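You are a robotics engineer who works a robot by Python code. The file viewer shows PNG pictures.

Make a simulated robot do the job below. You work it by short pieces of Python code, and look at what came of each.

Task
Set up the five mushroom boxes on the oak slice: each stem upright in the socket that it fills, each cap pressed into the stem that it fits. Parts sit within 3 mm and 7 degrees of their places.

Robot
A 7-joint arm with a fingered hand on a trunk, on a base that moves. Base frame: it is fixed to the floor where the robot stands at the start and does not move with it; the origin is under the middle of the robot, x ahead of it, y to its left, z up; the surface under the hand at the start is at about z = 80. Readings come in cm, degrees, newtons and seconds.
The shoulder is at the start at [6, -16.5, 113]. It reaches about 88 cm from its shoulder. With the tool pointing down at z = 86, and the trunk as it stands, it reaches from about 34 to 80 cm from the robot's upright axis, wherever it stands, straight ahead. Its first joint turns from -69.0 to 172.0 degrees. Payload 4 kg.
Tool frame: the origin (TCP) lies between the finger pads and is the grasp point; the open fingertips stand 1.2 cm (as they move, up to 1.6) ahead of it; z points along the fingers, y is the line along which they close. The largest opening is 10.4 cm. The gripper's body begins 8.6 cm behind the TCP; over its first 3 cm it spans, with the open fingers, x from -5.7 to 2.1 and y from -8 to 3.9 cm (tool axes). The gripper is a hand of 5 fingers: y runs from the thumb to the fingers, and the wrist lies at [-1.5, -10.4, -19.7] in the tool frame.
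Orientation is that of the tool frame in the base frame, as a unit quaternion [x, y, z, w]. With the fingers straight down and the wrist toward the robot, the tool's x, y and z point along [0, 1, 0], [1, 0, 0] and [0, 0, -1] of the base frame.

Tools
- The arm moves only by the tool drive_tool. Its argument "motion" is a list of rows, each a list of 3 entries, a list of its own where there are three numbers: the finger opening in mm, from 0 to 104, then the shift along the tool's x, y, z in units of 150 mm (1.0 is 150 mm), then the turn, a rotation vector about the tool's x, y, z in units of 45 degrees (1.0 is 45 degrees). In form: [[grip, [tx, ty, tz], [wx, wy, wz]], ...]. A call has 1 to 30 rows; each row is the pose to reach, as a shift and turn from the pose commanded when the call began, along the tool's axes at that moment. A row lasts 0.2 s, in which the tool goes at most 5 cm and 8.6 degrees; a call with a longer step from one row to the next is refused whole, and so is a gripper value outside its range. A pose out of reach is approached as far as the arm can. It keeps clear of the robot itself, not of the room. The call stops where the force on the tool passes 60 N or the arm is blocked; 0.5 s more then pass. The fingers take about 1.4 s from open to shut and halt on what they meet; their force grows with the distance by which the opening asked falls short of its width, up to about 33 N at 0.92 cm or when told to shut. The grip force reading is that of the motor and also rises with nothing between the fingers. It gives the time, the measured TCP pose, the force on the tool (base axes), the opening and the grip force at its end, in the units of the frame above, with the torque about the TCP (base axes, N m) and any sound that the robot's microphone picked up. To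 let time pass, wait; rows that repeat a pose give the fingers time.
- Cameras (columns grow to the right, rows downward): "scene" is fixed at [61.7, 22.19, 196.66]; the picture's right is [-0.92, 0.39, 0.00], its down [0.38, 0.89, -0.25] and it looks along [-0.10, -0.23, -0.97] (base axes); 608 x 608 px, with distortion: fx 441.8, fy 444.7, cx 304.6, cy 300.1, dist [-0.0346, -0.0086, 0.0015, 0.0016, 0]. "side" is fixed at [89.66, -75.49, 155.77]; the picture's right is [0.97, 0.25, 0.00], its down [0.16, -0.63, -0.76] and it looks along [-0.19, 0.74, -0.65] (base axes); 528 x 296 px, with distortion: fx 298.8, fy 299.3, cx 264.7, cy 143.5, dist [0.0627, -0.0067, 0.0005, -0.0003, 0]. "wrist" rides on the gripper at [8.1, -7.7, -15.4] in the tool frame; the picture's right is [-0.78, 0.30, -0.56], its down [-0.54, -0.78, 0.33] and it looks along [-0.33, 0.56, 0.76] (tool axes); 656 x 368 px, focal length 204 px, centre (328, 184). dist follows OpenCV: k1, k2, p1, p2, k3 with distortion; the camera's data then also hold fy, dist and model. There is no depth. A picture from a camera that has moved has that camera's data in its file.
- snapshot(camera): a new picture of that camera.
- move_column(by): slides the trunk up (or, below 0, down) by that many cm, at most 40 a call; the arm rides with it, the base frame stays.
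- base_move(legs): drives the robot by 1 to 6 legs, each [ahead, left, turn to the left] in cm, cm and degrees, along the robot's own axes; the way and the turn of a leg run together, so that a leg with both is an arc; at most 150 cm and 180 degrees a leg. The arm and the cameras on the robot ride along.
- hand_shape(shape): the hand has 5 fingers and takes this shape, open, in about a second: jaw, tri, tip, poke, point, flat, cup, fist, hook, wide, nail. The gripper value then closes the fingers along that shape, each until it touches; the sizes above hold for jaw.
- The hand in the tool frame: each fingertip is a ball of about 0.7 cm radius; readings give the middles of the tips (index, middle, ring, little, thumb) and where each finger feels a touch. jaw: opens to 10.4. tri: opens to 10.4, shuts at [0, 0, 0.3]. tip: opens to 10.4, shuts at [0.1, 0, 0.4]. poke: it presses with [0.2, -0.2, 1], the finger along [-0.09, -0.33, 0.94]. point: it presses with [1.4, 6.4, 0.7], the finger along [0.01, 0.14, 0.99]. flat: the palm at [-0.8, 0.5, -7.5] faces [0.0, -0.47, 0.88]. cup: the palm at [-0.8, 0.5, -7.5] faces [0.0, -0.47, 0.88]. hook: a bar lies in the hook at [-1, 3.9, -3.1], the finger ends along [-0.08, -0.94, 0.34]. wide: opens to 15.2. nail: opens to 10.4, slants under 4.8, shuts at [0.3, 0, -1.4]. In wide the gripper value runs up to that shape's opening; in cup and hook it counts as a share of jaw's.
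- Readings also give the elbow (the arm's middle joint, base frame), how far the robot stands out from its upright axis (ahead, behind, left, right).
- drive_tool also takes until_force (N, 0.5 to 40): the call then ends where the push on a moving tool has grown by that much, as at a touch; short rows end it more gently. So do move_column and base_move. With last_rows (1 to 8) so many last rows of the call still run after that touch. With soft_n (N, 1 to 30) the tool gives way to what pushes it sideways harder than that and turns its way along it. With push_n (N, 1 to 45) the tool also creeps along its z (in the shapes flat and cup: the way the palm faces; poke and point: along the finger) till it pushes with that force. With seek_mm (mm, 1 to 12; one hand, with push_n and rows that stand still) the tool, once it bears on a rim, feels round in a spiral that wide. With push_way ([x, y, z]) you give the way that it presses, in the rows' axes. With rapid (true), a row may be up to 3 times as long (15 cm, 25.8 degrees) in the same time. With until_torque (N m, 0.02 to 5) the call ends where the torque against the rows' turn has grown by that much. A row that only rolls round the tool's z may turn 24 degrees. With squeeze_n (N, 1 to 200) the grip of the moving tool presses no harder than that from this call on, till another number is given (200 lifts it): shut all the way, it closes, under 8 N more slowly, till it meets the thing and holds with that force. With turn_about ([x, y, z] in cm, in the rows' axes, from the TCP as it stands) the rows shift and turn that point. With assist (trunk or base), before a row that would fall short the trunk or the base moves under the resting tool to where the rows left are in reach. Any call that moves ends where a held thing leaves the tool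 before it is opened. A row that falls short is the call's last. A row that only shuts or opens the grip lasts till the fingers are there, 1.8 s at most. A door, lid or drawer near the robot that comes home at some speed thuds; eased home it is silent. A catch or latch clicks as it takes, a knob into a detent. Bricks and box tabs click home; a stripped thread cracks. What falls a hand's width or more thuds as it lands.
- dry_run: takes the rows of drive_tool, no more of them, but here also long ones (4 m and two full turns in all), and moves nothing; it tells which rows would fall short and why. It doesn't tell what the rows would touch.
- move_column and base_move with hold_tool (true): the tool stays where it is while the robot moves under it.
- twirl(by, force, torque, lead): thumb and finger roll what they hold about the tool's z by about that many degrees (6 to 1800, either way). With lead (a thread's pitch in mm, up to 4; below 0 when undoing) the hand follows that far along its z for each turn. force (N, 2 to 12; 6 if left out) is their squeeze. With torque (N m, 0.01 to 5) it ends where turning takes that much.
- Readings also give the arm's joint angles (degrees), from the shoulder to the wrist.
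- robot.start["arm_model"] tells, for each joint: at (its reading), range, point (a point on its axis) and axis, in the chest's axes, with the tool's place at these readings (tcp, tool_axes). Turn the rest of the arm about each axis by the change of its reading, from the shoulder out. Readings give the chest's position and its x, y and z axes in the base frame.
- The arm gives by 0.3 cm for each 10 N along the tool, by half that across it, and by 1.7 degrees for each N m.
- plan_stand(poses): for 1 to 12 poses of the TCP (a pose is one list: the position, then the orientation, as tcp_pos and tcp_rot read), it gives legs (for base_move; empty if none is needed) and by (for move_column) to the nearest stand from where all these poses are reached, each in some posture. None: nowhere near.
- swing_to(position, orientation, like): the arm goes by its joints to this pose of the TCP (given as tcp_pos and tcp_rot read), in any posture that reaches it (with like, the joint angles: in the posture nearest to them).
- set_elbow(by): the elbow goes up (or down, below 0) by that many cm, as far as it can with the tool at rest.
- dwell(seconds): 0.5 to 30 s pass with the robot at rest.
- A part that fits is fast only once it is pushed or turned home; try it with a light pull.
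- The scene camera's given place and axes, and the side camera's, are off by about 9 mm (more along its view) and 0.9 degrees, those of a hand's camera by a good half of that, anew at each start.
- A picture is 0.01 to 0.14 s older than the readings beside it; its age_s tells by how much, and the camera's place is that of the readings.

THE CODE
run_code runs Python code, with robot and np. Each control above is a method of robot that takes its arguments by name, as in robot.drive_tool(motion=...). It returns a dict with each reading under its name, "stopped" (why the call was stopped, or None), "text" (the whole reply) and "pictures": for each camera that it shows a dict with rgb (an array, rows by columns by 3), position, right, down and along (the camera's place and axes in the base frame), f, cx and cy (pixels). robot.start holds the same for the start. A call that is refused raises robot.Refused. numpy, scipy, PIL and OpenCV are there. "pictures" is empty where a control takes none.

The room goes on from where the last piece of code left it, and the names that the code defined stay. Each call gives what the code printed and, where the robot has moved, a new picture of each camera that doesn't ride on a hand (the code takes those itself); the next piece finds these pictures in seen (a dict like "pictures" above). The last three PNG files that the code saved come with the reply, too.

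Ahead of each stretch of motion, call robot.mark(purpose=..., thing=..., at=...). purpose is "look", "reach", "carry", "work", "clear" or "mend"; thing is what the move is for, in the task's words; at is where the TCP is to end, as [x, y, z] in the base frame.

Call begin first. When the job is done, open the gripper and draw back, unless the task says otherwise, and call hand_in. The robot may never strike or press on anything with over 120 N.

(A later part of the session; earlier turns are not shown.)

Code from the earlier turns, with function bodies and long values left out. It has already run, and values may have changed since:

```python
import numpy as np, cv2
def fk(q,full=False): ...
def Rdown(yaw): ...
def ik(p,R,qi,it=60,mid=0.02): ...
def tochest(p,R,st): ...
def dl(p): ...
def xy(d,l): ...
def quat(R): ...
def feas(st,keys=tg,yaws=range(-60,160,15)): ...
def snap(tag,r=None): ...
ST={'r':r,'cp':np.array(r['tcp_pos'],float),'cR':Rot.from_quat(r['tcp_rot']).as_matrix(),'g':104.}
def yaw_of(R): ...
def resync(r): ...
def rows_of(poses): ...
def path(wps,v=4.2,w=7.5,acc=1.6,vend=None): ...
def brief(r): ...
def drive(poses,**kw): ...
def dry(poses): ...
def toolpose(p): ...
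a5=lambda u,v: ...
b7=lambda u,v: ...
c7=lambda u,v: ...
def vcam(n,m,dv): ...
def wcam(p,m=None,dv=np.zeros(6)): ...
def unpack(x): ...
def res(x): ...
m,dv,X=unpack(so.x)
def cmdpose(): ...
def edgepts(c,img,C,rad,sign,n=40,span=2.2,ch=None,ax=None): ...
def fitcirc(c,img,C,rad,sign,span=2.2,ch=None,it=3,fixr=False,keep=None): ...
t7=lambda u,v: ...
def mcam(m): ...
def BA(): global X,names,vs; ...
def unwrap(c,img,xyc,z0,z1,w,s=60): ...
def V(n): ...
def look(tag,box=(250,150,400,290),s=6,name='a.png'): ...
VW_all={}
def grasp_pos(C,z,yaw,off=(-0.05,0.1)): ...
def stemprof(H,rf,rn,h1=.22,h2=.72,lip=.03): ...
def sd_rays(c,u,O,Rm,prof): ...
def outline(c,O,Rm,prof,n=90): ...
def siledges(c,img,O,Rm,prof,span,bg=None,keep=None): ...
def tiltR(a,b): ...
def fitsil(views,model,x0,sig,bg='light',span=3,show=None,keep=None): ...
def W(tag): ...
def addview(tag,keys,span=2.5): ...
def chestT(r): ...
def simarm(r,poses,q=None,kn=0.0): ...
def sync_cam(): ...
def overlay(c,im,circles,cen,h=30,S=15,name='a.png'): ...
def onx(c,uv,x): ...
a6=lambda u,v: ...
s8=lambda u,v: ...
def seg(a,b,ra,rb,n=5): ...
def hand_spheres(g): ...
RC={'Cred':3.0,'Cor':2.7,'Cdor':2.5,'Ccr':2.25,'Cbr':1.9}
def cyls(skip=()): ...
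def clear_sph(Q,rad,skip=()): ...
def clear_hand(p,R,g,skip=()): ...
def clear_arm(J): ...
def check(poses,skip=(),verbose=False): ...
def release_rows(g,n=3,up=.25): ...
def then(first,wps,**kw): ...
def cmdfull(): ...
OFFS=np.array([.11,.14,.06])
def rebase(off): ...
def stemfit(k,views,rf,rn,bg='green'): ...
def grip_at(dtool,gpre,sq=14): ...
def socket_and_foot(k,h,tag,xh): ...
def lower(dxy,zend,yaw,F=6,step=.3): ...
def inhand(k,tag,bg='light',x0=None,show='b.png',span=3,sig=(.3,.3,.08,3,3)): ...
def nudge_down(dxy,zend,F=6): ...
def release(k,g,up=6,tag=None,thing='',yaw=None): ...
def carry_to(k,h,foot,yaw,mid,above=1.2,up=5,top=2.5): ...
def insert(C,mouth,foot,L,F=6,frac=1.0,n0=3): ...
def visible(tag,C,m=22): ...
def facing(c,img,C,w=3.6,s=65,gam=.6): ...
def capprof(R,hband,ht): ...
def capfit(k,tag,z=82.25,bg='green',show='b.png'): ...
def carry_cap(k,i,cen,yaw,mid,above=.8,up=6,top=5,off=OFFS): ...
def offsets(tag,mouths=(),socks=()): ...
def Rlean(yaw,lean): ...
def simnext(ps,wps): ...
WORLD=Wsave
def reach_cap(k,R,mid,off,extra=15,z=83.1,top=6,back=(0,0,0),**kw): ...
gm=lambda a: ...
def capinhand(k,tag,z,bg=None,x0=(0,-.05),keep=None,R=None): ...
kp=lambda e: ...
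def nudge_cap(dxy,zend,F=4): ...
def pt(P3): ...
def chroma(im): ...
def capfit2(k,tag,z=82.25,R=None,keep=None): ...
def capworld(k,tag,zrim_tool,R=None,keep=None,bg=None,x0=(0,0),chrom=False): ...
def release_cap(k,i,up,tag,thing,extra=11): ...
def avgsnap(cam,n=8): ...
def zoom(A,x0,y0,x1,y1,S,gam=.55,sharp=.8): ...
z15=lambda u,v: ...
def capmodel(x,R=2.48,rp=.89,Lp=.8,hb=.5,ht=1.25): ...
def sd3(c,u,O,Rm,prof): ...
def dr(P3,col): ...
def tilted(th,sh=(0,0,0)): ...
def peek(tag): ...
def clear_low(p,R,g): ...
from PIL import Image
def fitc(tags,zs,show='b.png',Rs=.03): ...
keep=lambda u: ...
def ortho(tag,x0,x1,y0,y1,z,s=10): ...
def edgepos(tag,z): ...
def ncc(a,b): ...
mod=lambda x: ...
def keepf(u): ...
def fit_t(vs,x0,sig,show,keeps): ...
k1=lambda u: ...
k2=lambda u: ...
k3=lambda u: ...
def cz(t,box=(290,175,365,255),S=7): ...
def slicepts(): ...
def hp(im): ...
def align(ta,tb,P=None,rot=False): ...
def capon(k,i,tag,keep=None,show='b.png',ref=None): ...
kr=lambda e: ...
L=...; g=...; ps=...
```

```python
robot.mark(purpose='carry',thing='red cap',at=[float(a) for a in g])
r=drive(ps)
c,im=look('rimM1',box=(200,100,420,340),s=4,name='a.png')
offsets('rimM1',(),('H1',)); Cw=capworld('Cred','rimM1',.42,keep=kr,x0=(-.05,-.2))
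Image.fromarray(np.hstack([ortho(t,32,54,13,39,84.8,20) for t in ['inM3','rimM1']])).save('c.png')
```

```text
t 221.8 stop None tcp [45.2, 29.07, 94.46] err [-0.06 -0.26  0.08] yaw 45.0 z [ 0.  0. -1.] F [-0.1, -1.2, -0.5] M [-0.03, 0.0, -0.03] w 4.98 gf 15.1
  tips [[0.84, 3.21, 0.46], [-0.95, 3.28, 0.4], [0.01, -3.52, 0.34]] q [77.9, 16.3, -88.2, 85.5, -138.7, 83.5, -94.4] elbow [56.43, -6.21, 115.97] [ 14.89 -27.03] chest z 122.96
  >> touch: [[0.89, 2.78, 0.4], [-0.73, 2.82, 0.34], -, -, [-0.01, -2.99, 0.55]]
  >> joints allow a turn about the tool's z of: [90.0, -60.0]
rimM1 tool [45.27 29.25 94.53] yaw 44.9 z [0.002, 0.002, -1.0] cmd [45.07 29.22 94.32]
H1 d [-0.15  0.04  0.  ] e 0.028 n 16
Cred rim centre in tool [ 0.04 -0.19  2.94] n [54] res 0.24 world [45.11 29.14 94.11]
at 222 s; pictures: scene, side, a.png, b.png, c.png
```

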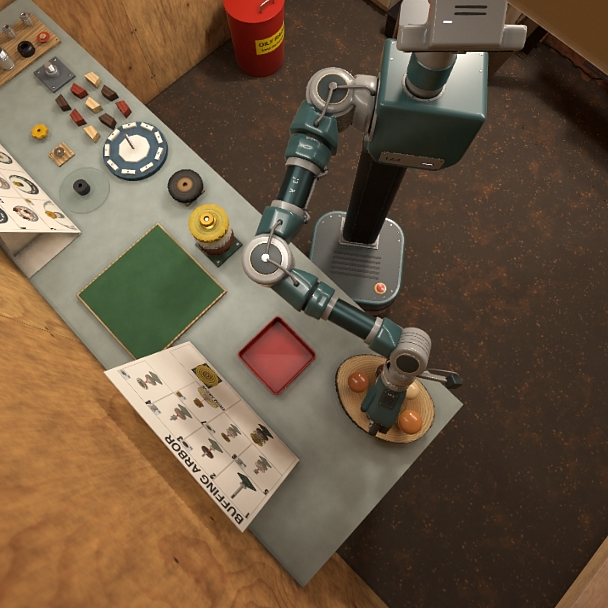

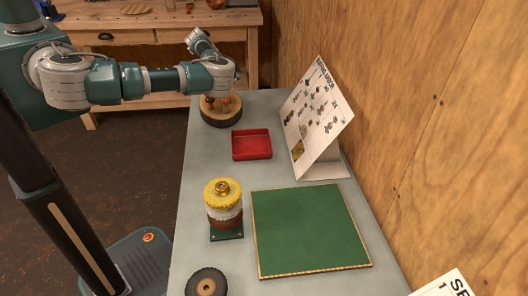

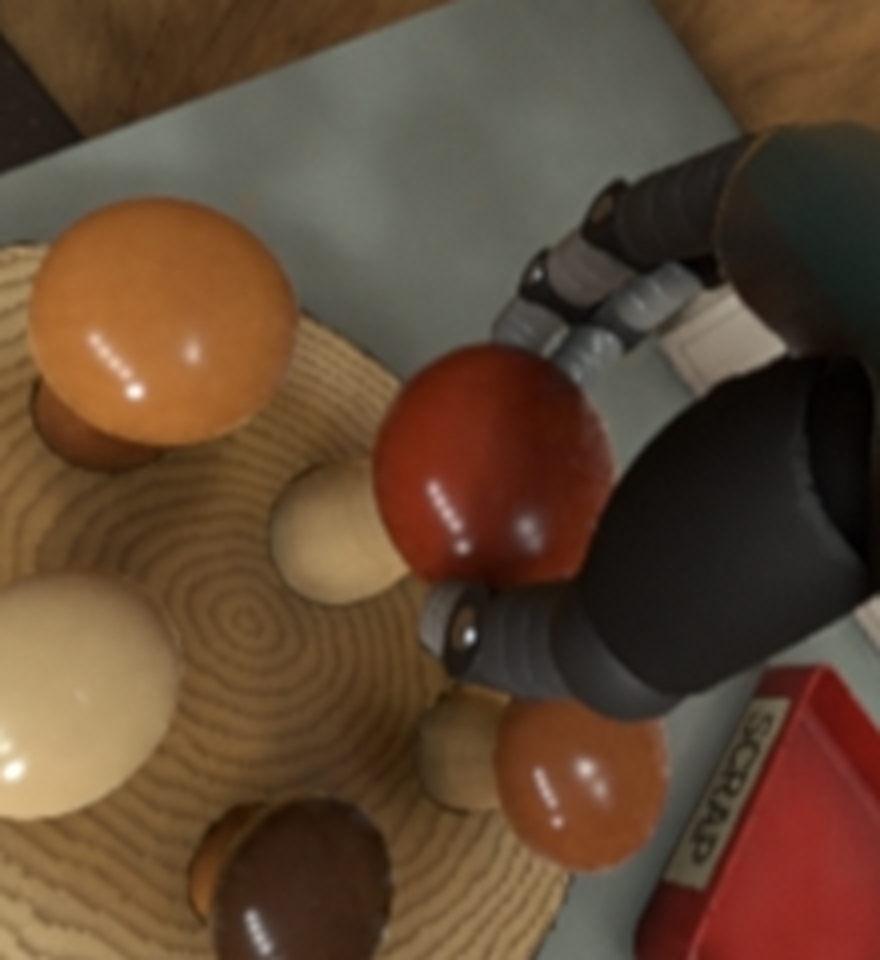

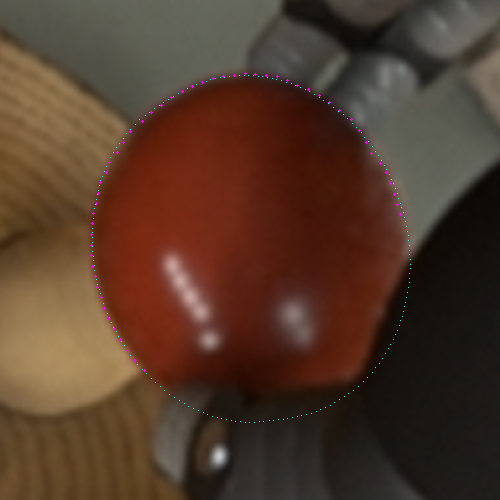

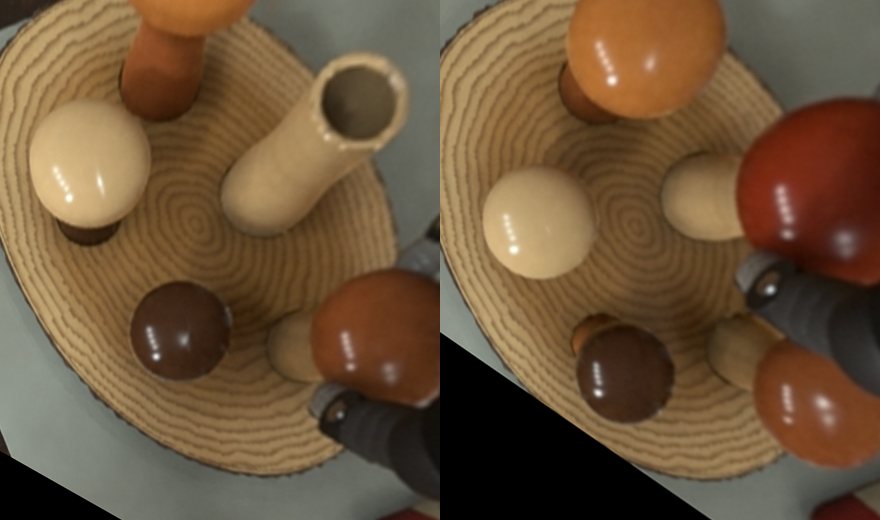

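```python
m=np.zeros((520,440),np.uint8)
cv2.fillPoly(m,[np.array([(165,135),(225,130),(245,140),(212,185),(215,225),(255,250),(285,250),(290,290),(262,320),(255,370),(295,410),(305,450),(240,462),(150,420),(70,330),(30,255),(60,275),(100,288),(150,265),(165,220)])],1)
cv2.fillPoly(m,[np.array([(5,110),(50,30),(110,10),(110,90),(50,92),(20,140)])],1)
cv2.circle(m,(181,332),64,0,-1); cv2.circle(m,(185,372),62,0,-1)
yy,xx=np.nonzero(m[::2,::2]); SP1=np.c_[32+xx/10,39-yy/10,np.full(len(xx),84.8)]
tt=align('inM3','rimM1',SP1); tr=align('inM3','rimM1',SP1,rot=True)
sh=tt-ST['at']; print('cap in ref frame',Cw+sh,'mouth',X['M1']+[-.02,.05,0])
# the stem's neck: other caps as checks
for k,i in (('Cor','2'),('Cdor','3')): capon(k,i,'rimM1',ref=sh,show=None)
for t in ('inM3c','topM3','pressM3b'):
    s_=align('inM3',t)-toolpose(VW_all[t])[0]; o=offsets(t,('M1',)); print('  M1 in ref frame, by direct shift',o[0]+s_)
```

```text
rimM1 shift [ 0.04  0.12 -0.13] ncc 0.97 tool in frame of inM3 [45.31 29.37 94.39]
rimM1 shift [ 0.04  0.09 -0.13  0.05  0.01  0.1 ] ncc 0.97 tool in frame of inM3 [45.31 29.36 94.4 ]
cap in ref frame [45.14 29.27 93.97] mouth [45.13 29.2  92.12]
Cor rimM1 rim centre - mouth [-0.01  0.04  0.5 ] R 2.69 [89] res 0.12
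Cdor rimM1 rim centre - mouth [0.01 0.09 0.37] R 2.44 [65] res 0.19
inM3c shift [0.06 0.16 0.06] ncc 0.98 tool in frame of inM3 [47.32 21.55 90.34]
M1 d [-0.09 -0.15  0.  ] r 1.22 e 0.011 n 40
  M1 in ref frame, by direct shift [-0.04  0.01  0.06]
topM3 shift [-0.1  -0.07 -0.  ] ncc 0.97 tool in frame of inM3 [47.17 21.73 94.26]
M1 d [0.1  0.14 0.  ] r 1.24 e 0.019 n 40
  M1 in ref frame, by direct shift [ 0.    0.07 -0.  ]
pressM3b shift [-0.03 -0.02 -0.1 ] ncc 0.98 tool in frame of inM3 [47.22 21.85 92.9 ]
M1 d [0.1  0.12 0.  ] r 1.25 e 0.021 n 40
  M1 in ref frame, by direct shift [ 0.07  0.1  -0.1 ]
at 222 s; pictures: none, as the robot has not moved
```

```python
robot.mark(purpose='carry',thing='red cap',at=[45.23,29.15,92.95])
ST['cp']=ST['at'].copy(); b=ST['cp'][:2]+np.array([-.03,-.09])
zs=[94.25,94.0]+list(np.arange(93.83,92.5,-.15))
r=drive([(np.r_[b,z],ST['cR'],0) for z in zs],until_force=3)
c,im=look('inM1',box=(200,100,420,340),s=4,name='a.png')
tt=align('inM3','inM1',SP1); Cw=capworld('Cred','inM1',.42,keep=kr,x0=(-.05,-.2)); Cr=Cw+tt-ST['at']; print('cap in ref',Cr,'plug depth',1.23-(Cr[2]-X['M1'][2]))
```

```text
t 224.4 stop stopped in row 10: the force on the tool changed by as much as was asked; the commanded pose now lies on the row's line, as far along as the tool got tcp [44.99, 29.19, 92.99] err [-0.25  0.03  0.36] yaw 45.0 z [ 0.  0. -1.] F [-0.5, 0.2, 0.2] M [0.0, -0.04, -0.02] w 4.97 gf 14.8
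  tips [[0.84, 3.21, 0.46], [-0.95, 3.28, 0.4], [0.01, -3.52, 0.34]] q [76.9, 16.0, -89.0, 84.9, -139.6, 82.5, -93.6] elbow [56.07, -6.0, 115.34] [ 14.63 -26.7 ] chest z 122.96
  >> touch: [[0.86, 2.82, 0.37], [-0.73, 2.72, 0.4], -, -, [-0.05, -3.06, 0.46]]
  >> joints allow a turn about the tool's z of: [90.0, -60.0]
  >> stopped in row 10: the force on the tool changed by as much as was asked; the commanded pose now lies on the row's line, as far along as the tool got
inM1 tool [45.02 29.36 93.05] yaw 45.1 z [-0.0, 0.003, -1.0] cmd [45.07 29.12 93.02]
inM1 shift [ 0.11 -0.04  0.01] ncc 0.90 tool in frame of inM3 [45.13 29.32 93.06]
Cred rim centre in tool [ 0.03 -0.19  2.95] n [54] res 0.19 world [44.86 29.26 92.63]
cap in ref [44.97 29.21 92.64] plug depth 0.7074548518461472
at 224 s; pictures: scene, side, a.png, b.png
```

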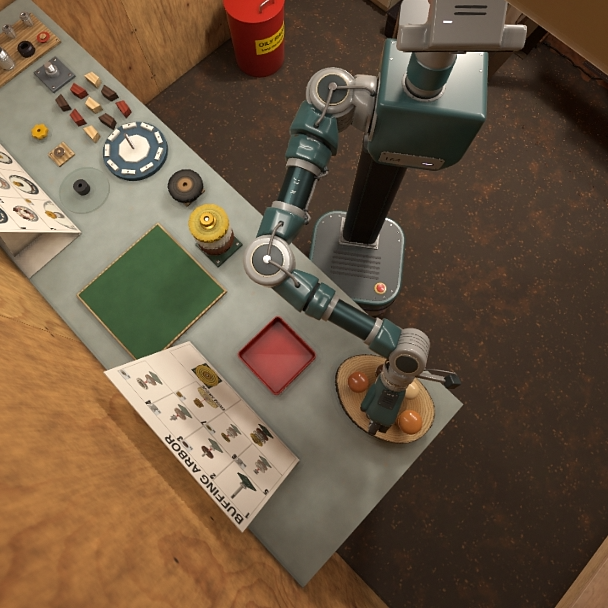

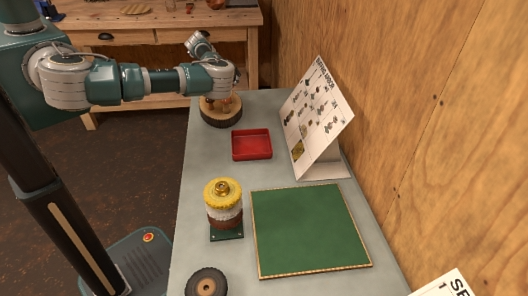

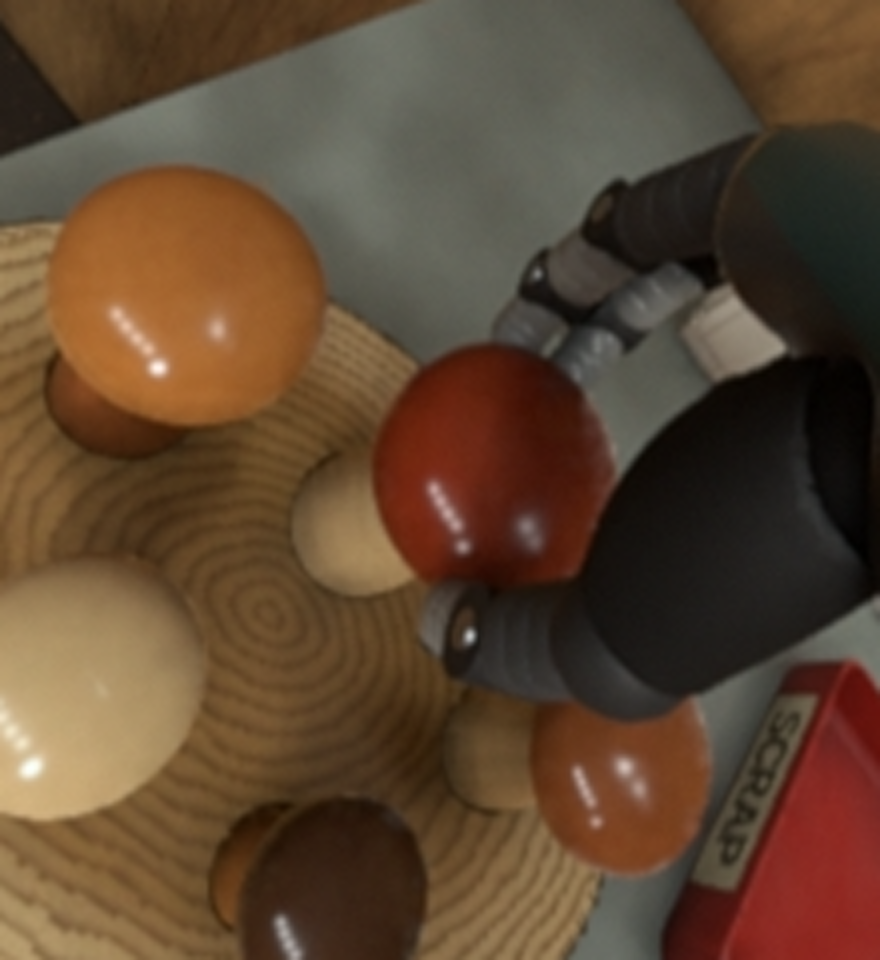

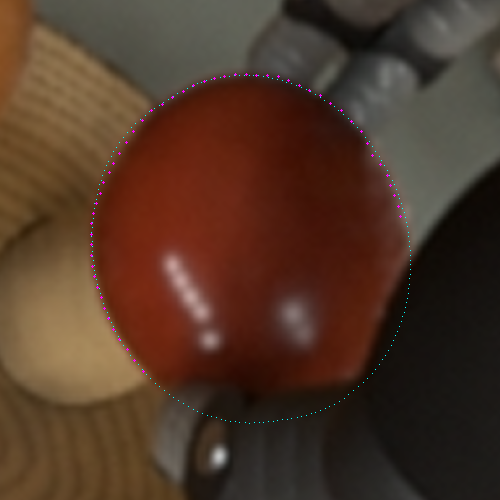

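```python
ST['cp']=ST['at'].copy(); p0=ST['cp'].copy(); Rc=ST['cR']; d=np.array([0.0,-.05,0])
rows=[(p0,Rc,70),(p0+[0,0,.8],Rc,70),(p0+d*.5+[0,0,2.1],Rc,68),(p0+d+[0,0,3.2],Rc,55),(p0+d+[0,0,3.6],Rc,38),(p0+d+[0,0,3.6],Rc,2)]
cl=min(clear_hand(p,R_,g_,('Cred','S1')) for p,R_,g_ in rows); print(cl); assert cl[0]>1
robot.mark(purpose='work',thing='red cap',at=[float(a) for a in p0+d+[0,0,2.3]])
r=drive(rows)
c,im=look('topM1',box=(200,100,420,340),s=4,name='a.png')
tt=align('inM3','topM1',SP1)
x=capon('Cred','1','topM1',ref=tt-ST['at'],keep=lambda e:(e[:,0]<313)|(e[:,1]>243))
```

```text
(3.4, 'Cbr')
t 228.7 stop None tcp [45.05, 29.09, 96.62] err [ 0.03 -0.22 -0.03] yaw 45.0 z [ 0.  0. -1.] F [-0.4, 0.0, -1.0] M [0.01, -0.02, 0.0] w 0.0 gf 14.9
  tips [[0.92, 0.34, 0.41], [-0.94, 0.28, 0.45], [0.02, -0.52, 0.26]] q [80.0, 16.4, -87.4, 86.6, -136.8, 85.3, -94.7] elbow [56.62, -6.0, 117.07] [ 15.14 -26.9 ] chest z 122.96
  >> joints allow a turn about the tool's z of: [90.0, -60.0]
  >> heard: snap
topM1 tool [45.02 29.24 96.7 ] yaw 45.1 z [0.0, 0.003, -1.0] cmd [45.09 29.1  96.6 ]
topM1 shift [ 0.07  0.06 -0.11] ncc 0.96 tool in frame of inM3 [45.09 29.3  96.59]
Cred topM1 rim centre - mouth [0.   0.13 0.38] R 2.93 [61] res 0.14
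at 229 s; pictures: scene, side, a.png, b.png
```

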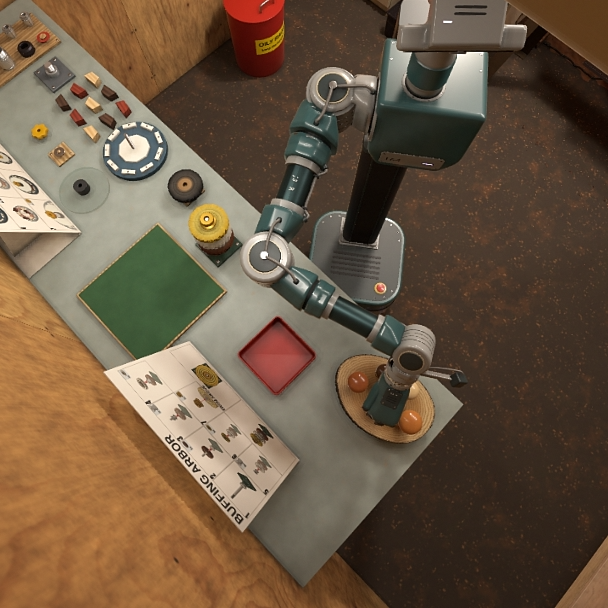

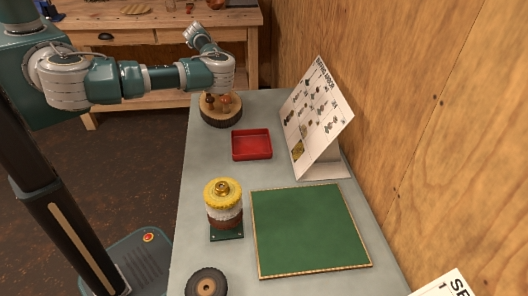

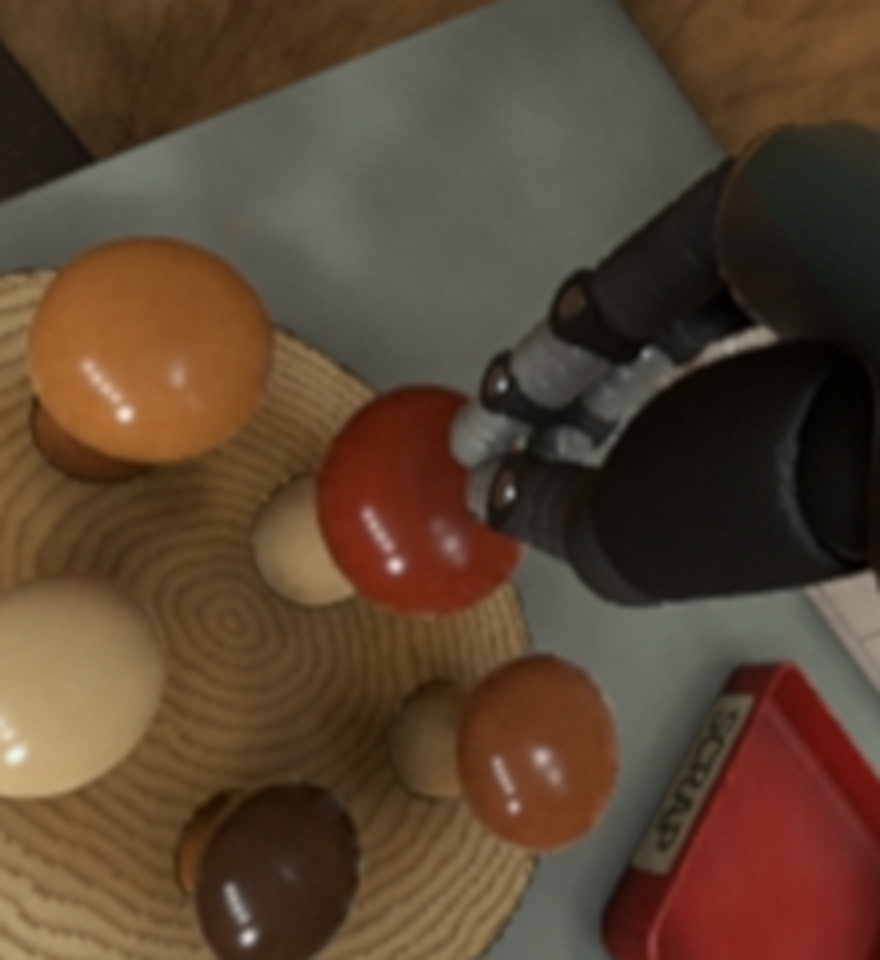

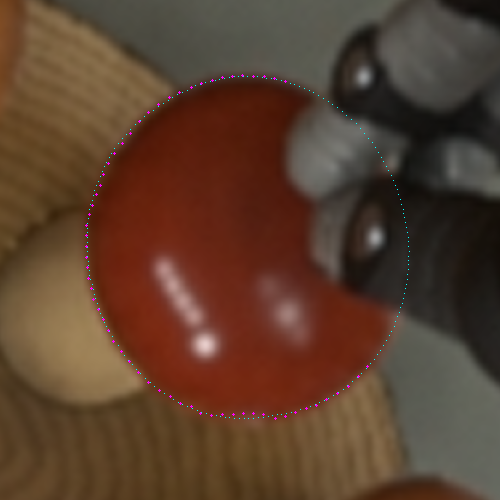

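```python
ST['cp']=ST['at'].copy(); p0=ST['cp'].copy()
r=drive([(p0+[.03,-.05,-.7],ST['cR'],2)]*9,push_n=12)
c,im=look('pressM1',box=(200,100,420,340),s=4,name='a.png')
tt=align('inM3','pressM1',SP1)
x=capon('Cred','1','pressM1',ref=tt-ST['at'],keep=lambda e:(e[:,0]<313)|(e[:,1]>243))
```

```text
t 230.6 stop None tcp [44.92, 29.19, 95.17] err [-0.13 -0.   -0.83] yaw 45.0 z [ 0.    0.01 -1.  ] F [-0.1, 0.2, 10.8] M [0.03, 0.03, 0.05] w 0.0 gf 15.1
  tips [[0.8, 0.13, 0.36], [-0.93, 0.17, 0.32], [-0.07, -0.33, 0.21]] q [78.8, 16.2, -88.3, 85.7, -138.1, 83.5, -94.2] elbow [56.42, -5.98, 116.56] [ 14.96 -26.81] chest z 122.99
  >> mean force: [0.1, -0.67, 10.26]
  >> joints allow a turn about the tool's z of: [90.0, -60.0]
pressM1 tool [45.07 29.39 95.14] yaw 45.2 z [0.0, 0.01, -1.0] cmd [45.05 29.14 94.5 ]
pressM1 shift [0.01 0.03 0.05] ncc 0.96 tool in frame of inM3 [45.08 29.42 95.19]
Cred pressM1 rim centre - mouth [0.   0.14 0.36] R 2.94 [57] res 0.12
at 231 s; pictures: scene, side, a.png, b.png
```

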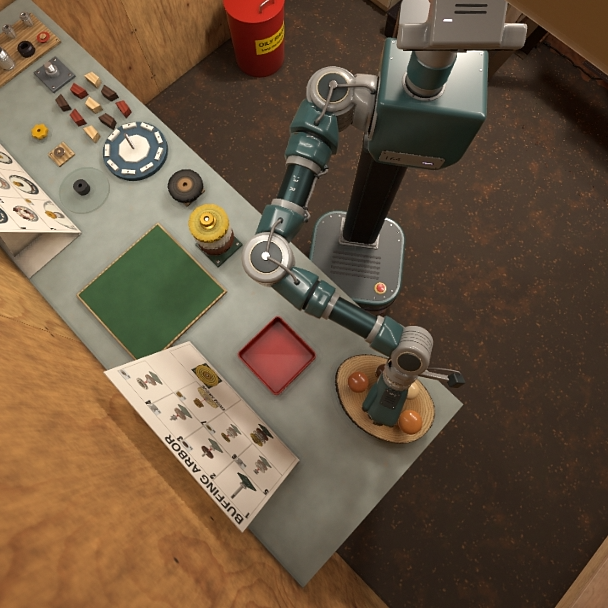

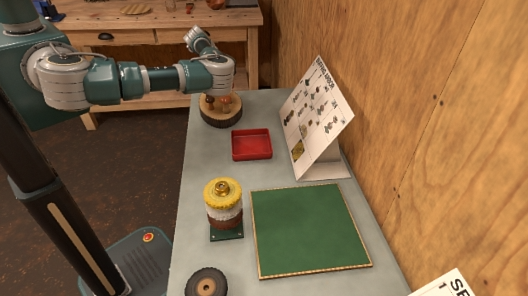

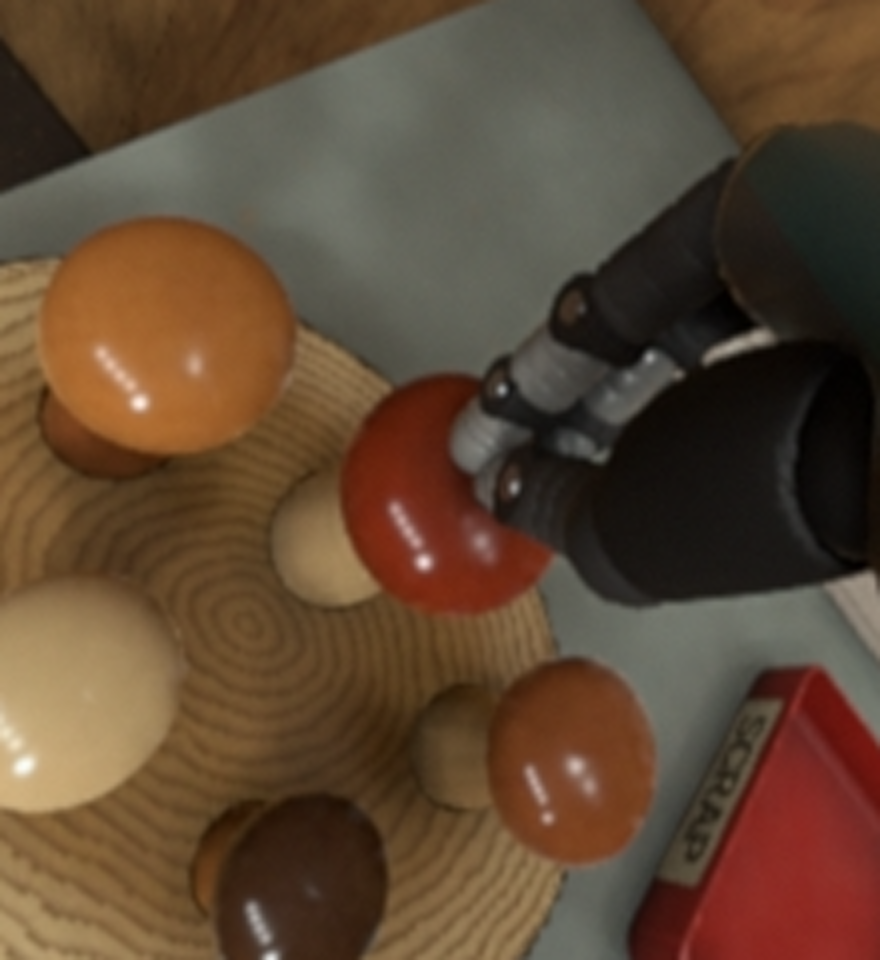

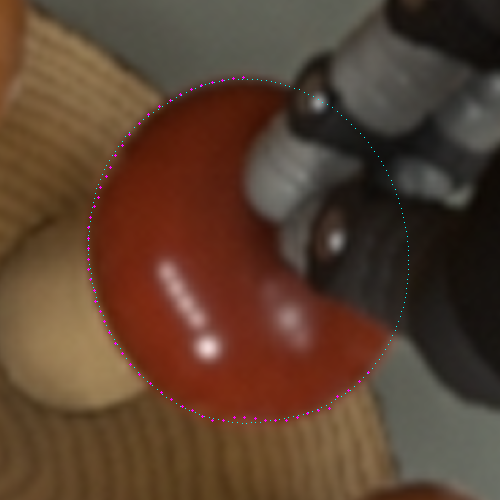

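```python
WORLD['Cred']=X['M1']+[0,0,.6]
rebase(OFFS); p0=ST['cp'].copy(); e=np.array([54.,15.,109.])
ps=path([(p0+[0,0,4],45,8),(np.array([47.5,25.5,104.5]),46,45),(e,48,80)])
check(ps,())
robot.mark(purpose='clear',thing='red cap',at=[float(a) for a in e])
r=drive(ps)
c,im=look('end',name=None)
Image.fromarray(im).resize((1312,736),Image.BICUBIC).save('a.png')
```

```text
9 rows; hand (0.2, 'Cred') row 0 arm (17.3, 'nut') row 8 ik err 0.00 joint margins [81. 40. 59. 30. 27. 23. 67.] end q [  89.   45.  -78.  114. -123.   92. -105.] elbow z 123
t 232.9 stop None tcp [53.94, 15.04, 109.12] err [-0.06  0.04  0.12] yaw 48.3 z [ 0.  0. -1.] F [0.1, 0.2, 0.6] M [-0.01, 0.01, -0.01] w 7.52 gf 0.1
  tips [[0.93, 4.39, 0.51], [-0.88, 4.36, 0.45], [-0.05, -4.39, 0.33]] q [89.8, 45.1, -78.8, 114.6, -122.0, 92.0, -104.0] elbow [65.31, -20.12, 123.3] [ 17.87 -43.26] chest z 122.93
  >> joints allow a turn about the tool's z of: [300.0, -50.0]
end tool [ 54.08  15.06 109.21] yaw 48.3 z [-0.001, 0.004, -1.0] cmd [ 53.92  14.81 109.02]
at 233 s; pictures: scene, side, a.png
```

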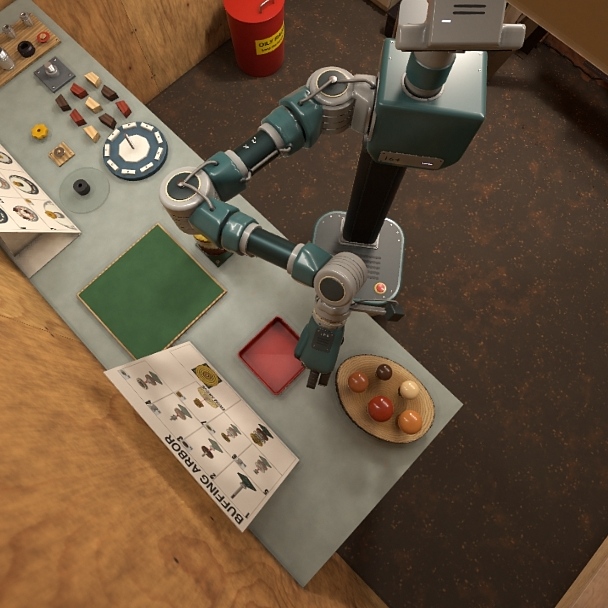

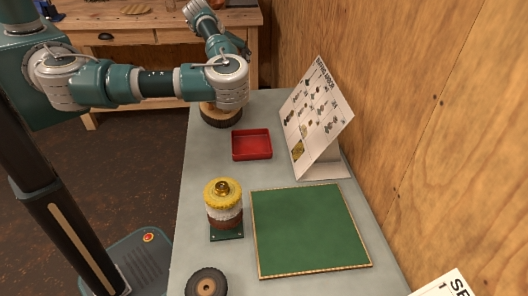

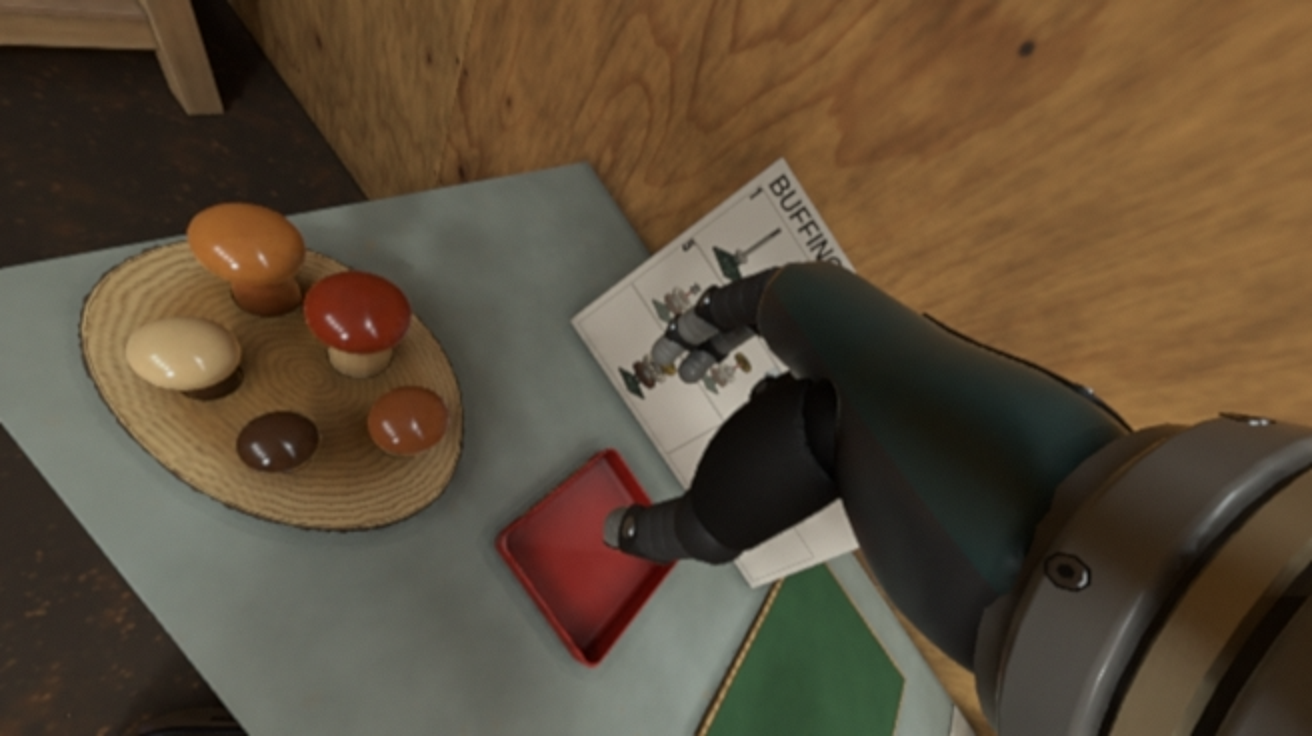

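```python
for k,i in (('Cred','1'),('Cor','2'),('Cdor','3'),('Ccr','4'),('Cbr','5')):
    M=X['M'+i]; H=X['H'+i]; Rr=RC[k]
    tags=['end','topM1']+(['topM3'] if k in('Ccr','Cbr','Cor') else [])
    vs=[]
    for t in tags:
        c,im=W(t); c=dict(c); c['t']=c['t']+{'end':np.zeros(3),'topM1':np.array([.07,.06,-.11]),'topM3':np.array([-.1,-.07,0])}[t]; vs.append((c,im))
    mod=lambda x:(np.r_[x[:3]]-[0,0,.43],np.eye(3),capprof(x[3],.88,Rr*.5))
    kk=(lambda e:(e[:,0]<313)|(e[:,1]>243)) if k=='Cred' else None
    x,so,n=fitsil(vs,mod,[M[0],M[1],M[2]+.45,Rr],[.3,.3,.3,.05],bg=None,span=3,keep=kk)
    print(k,'cap - socket xy',(x[:2]-H[:2]).round(2),'tilt %.1f'%np.degrees(np.arctan(np.linalg.norm(x[:2]-H[:2])/(x[2]-H[2]+1.5))),'over mouth %.2f'%(x[2]-M[2]),'stem above slice %.2f'%(M[2]-H[2]),n)
a=robot.start['pictures']['scene']['rgb']; b=seen['scene']['rgb']
Image.fromarray(np.hstack([a,b])).save('a.png')
Image.fromarray(np.hstack([cv2.resize(np.ascontiguousarray(q[330:470,310:470]),None,fx=4,fy=4,interpolation=cv2.INTER_CUBIC) for q in (a,b)])).save('b.png')
```

```text
Cred cap - socket xy [-0.02  0.1 ] tilt 0.6 over mouth 0.51 stem above slice 7.25 [90, 61]
Cor cap - socket xy [0.05 0.  ] tilt 0.4 over mouth 0.42 stem above slice 6.40 [84, 89, 90]
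Cdor cap - socket xy [0.01 0.11] tilt 0.9 over mouth 0.47 stem above slice 5.34 [90, 89]
Ccr cap - socket xy [0.02 0.07] tilt 0.6 over mouth 0.41 stem above slice 4.50 [81, 74, 81]
Cbr cap - socket xy [0.02 0.05] tilt 0.6 over mouth 0.53 stem above slice 3.77 [87, 85, 90]
at 233 s; pictures: a.png, b.png
```

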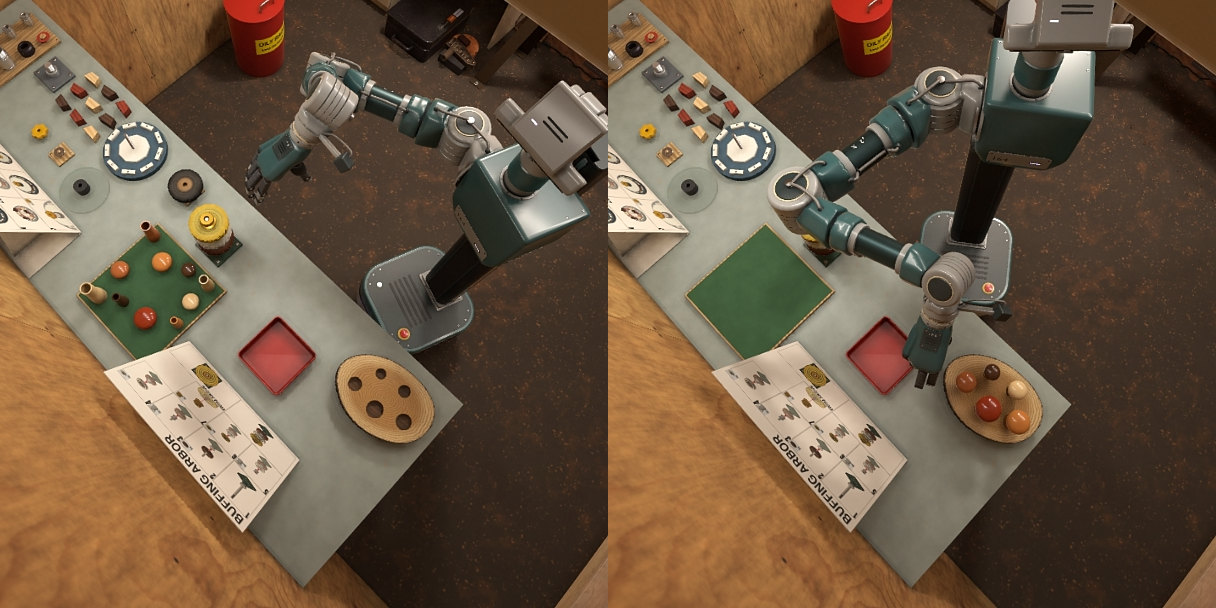

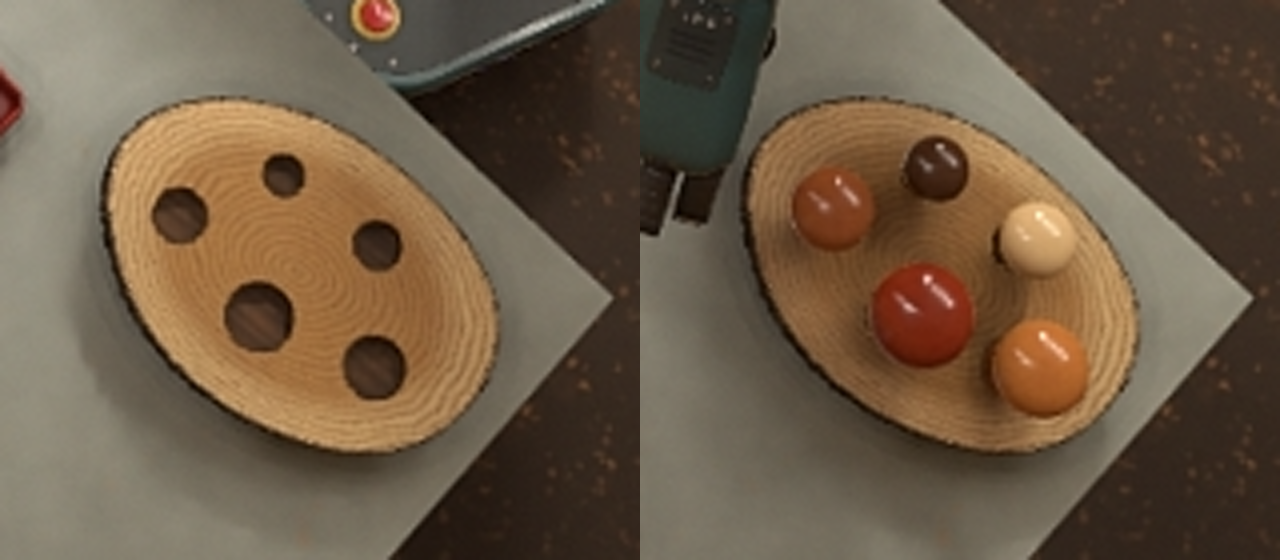

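Request:
hand_in()

```text
Handed in.
```

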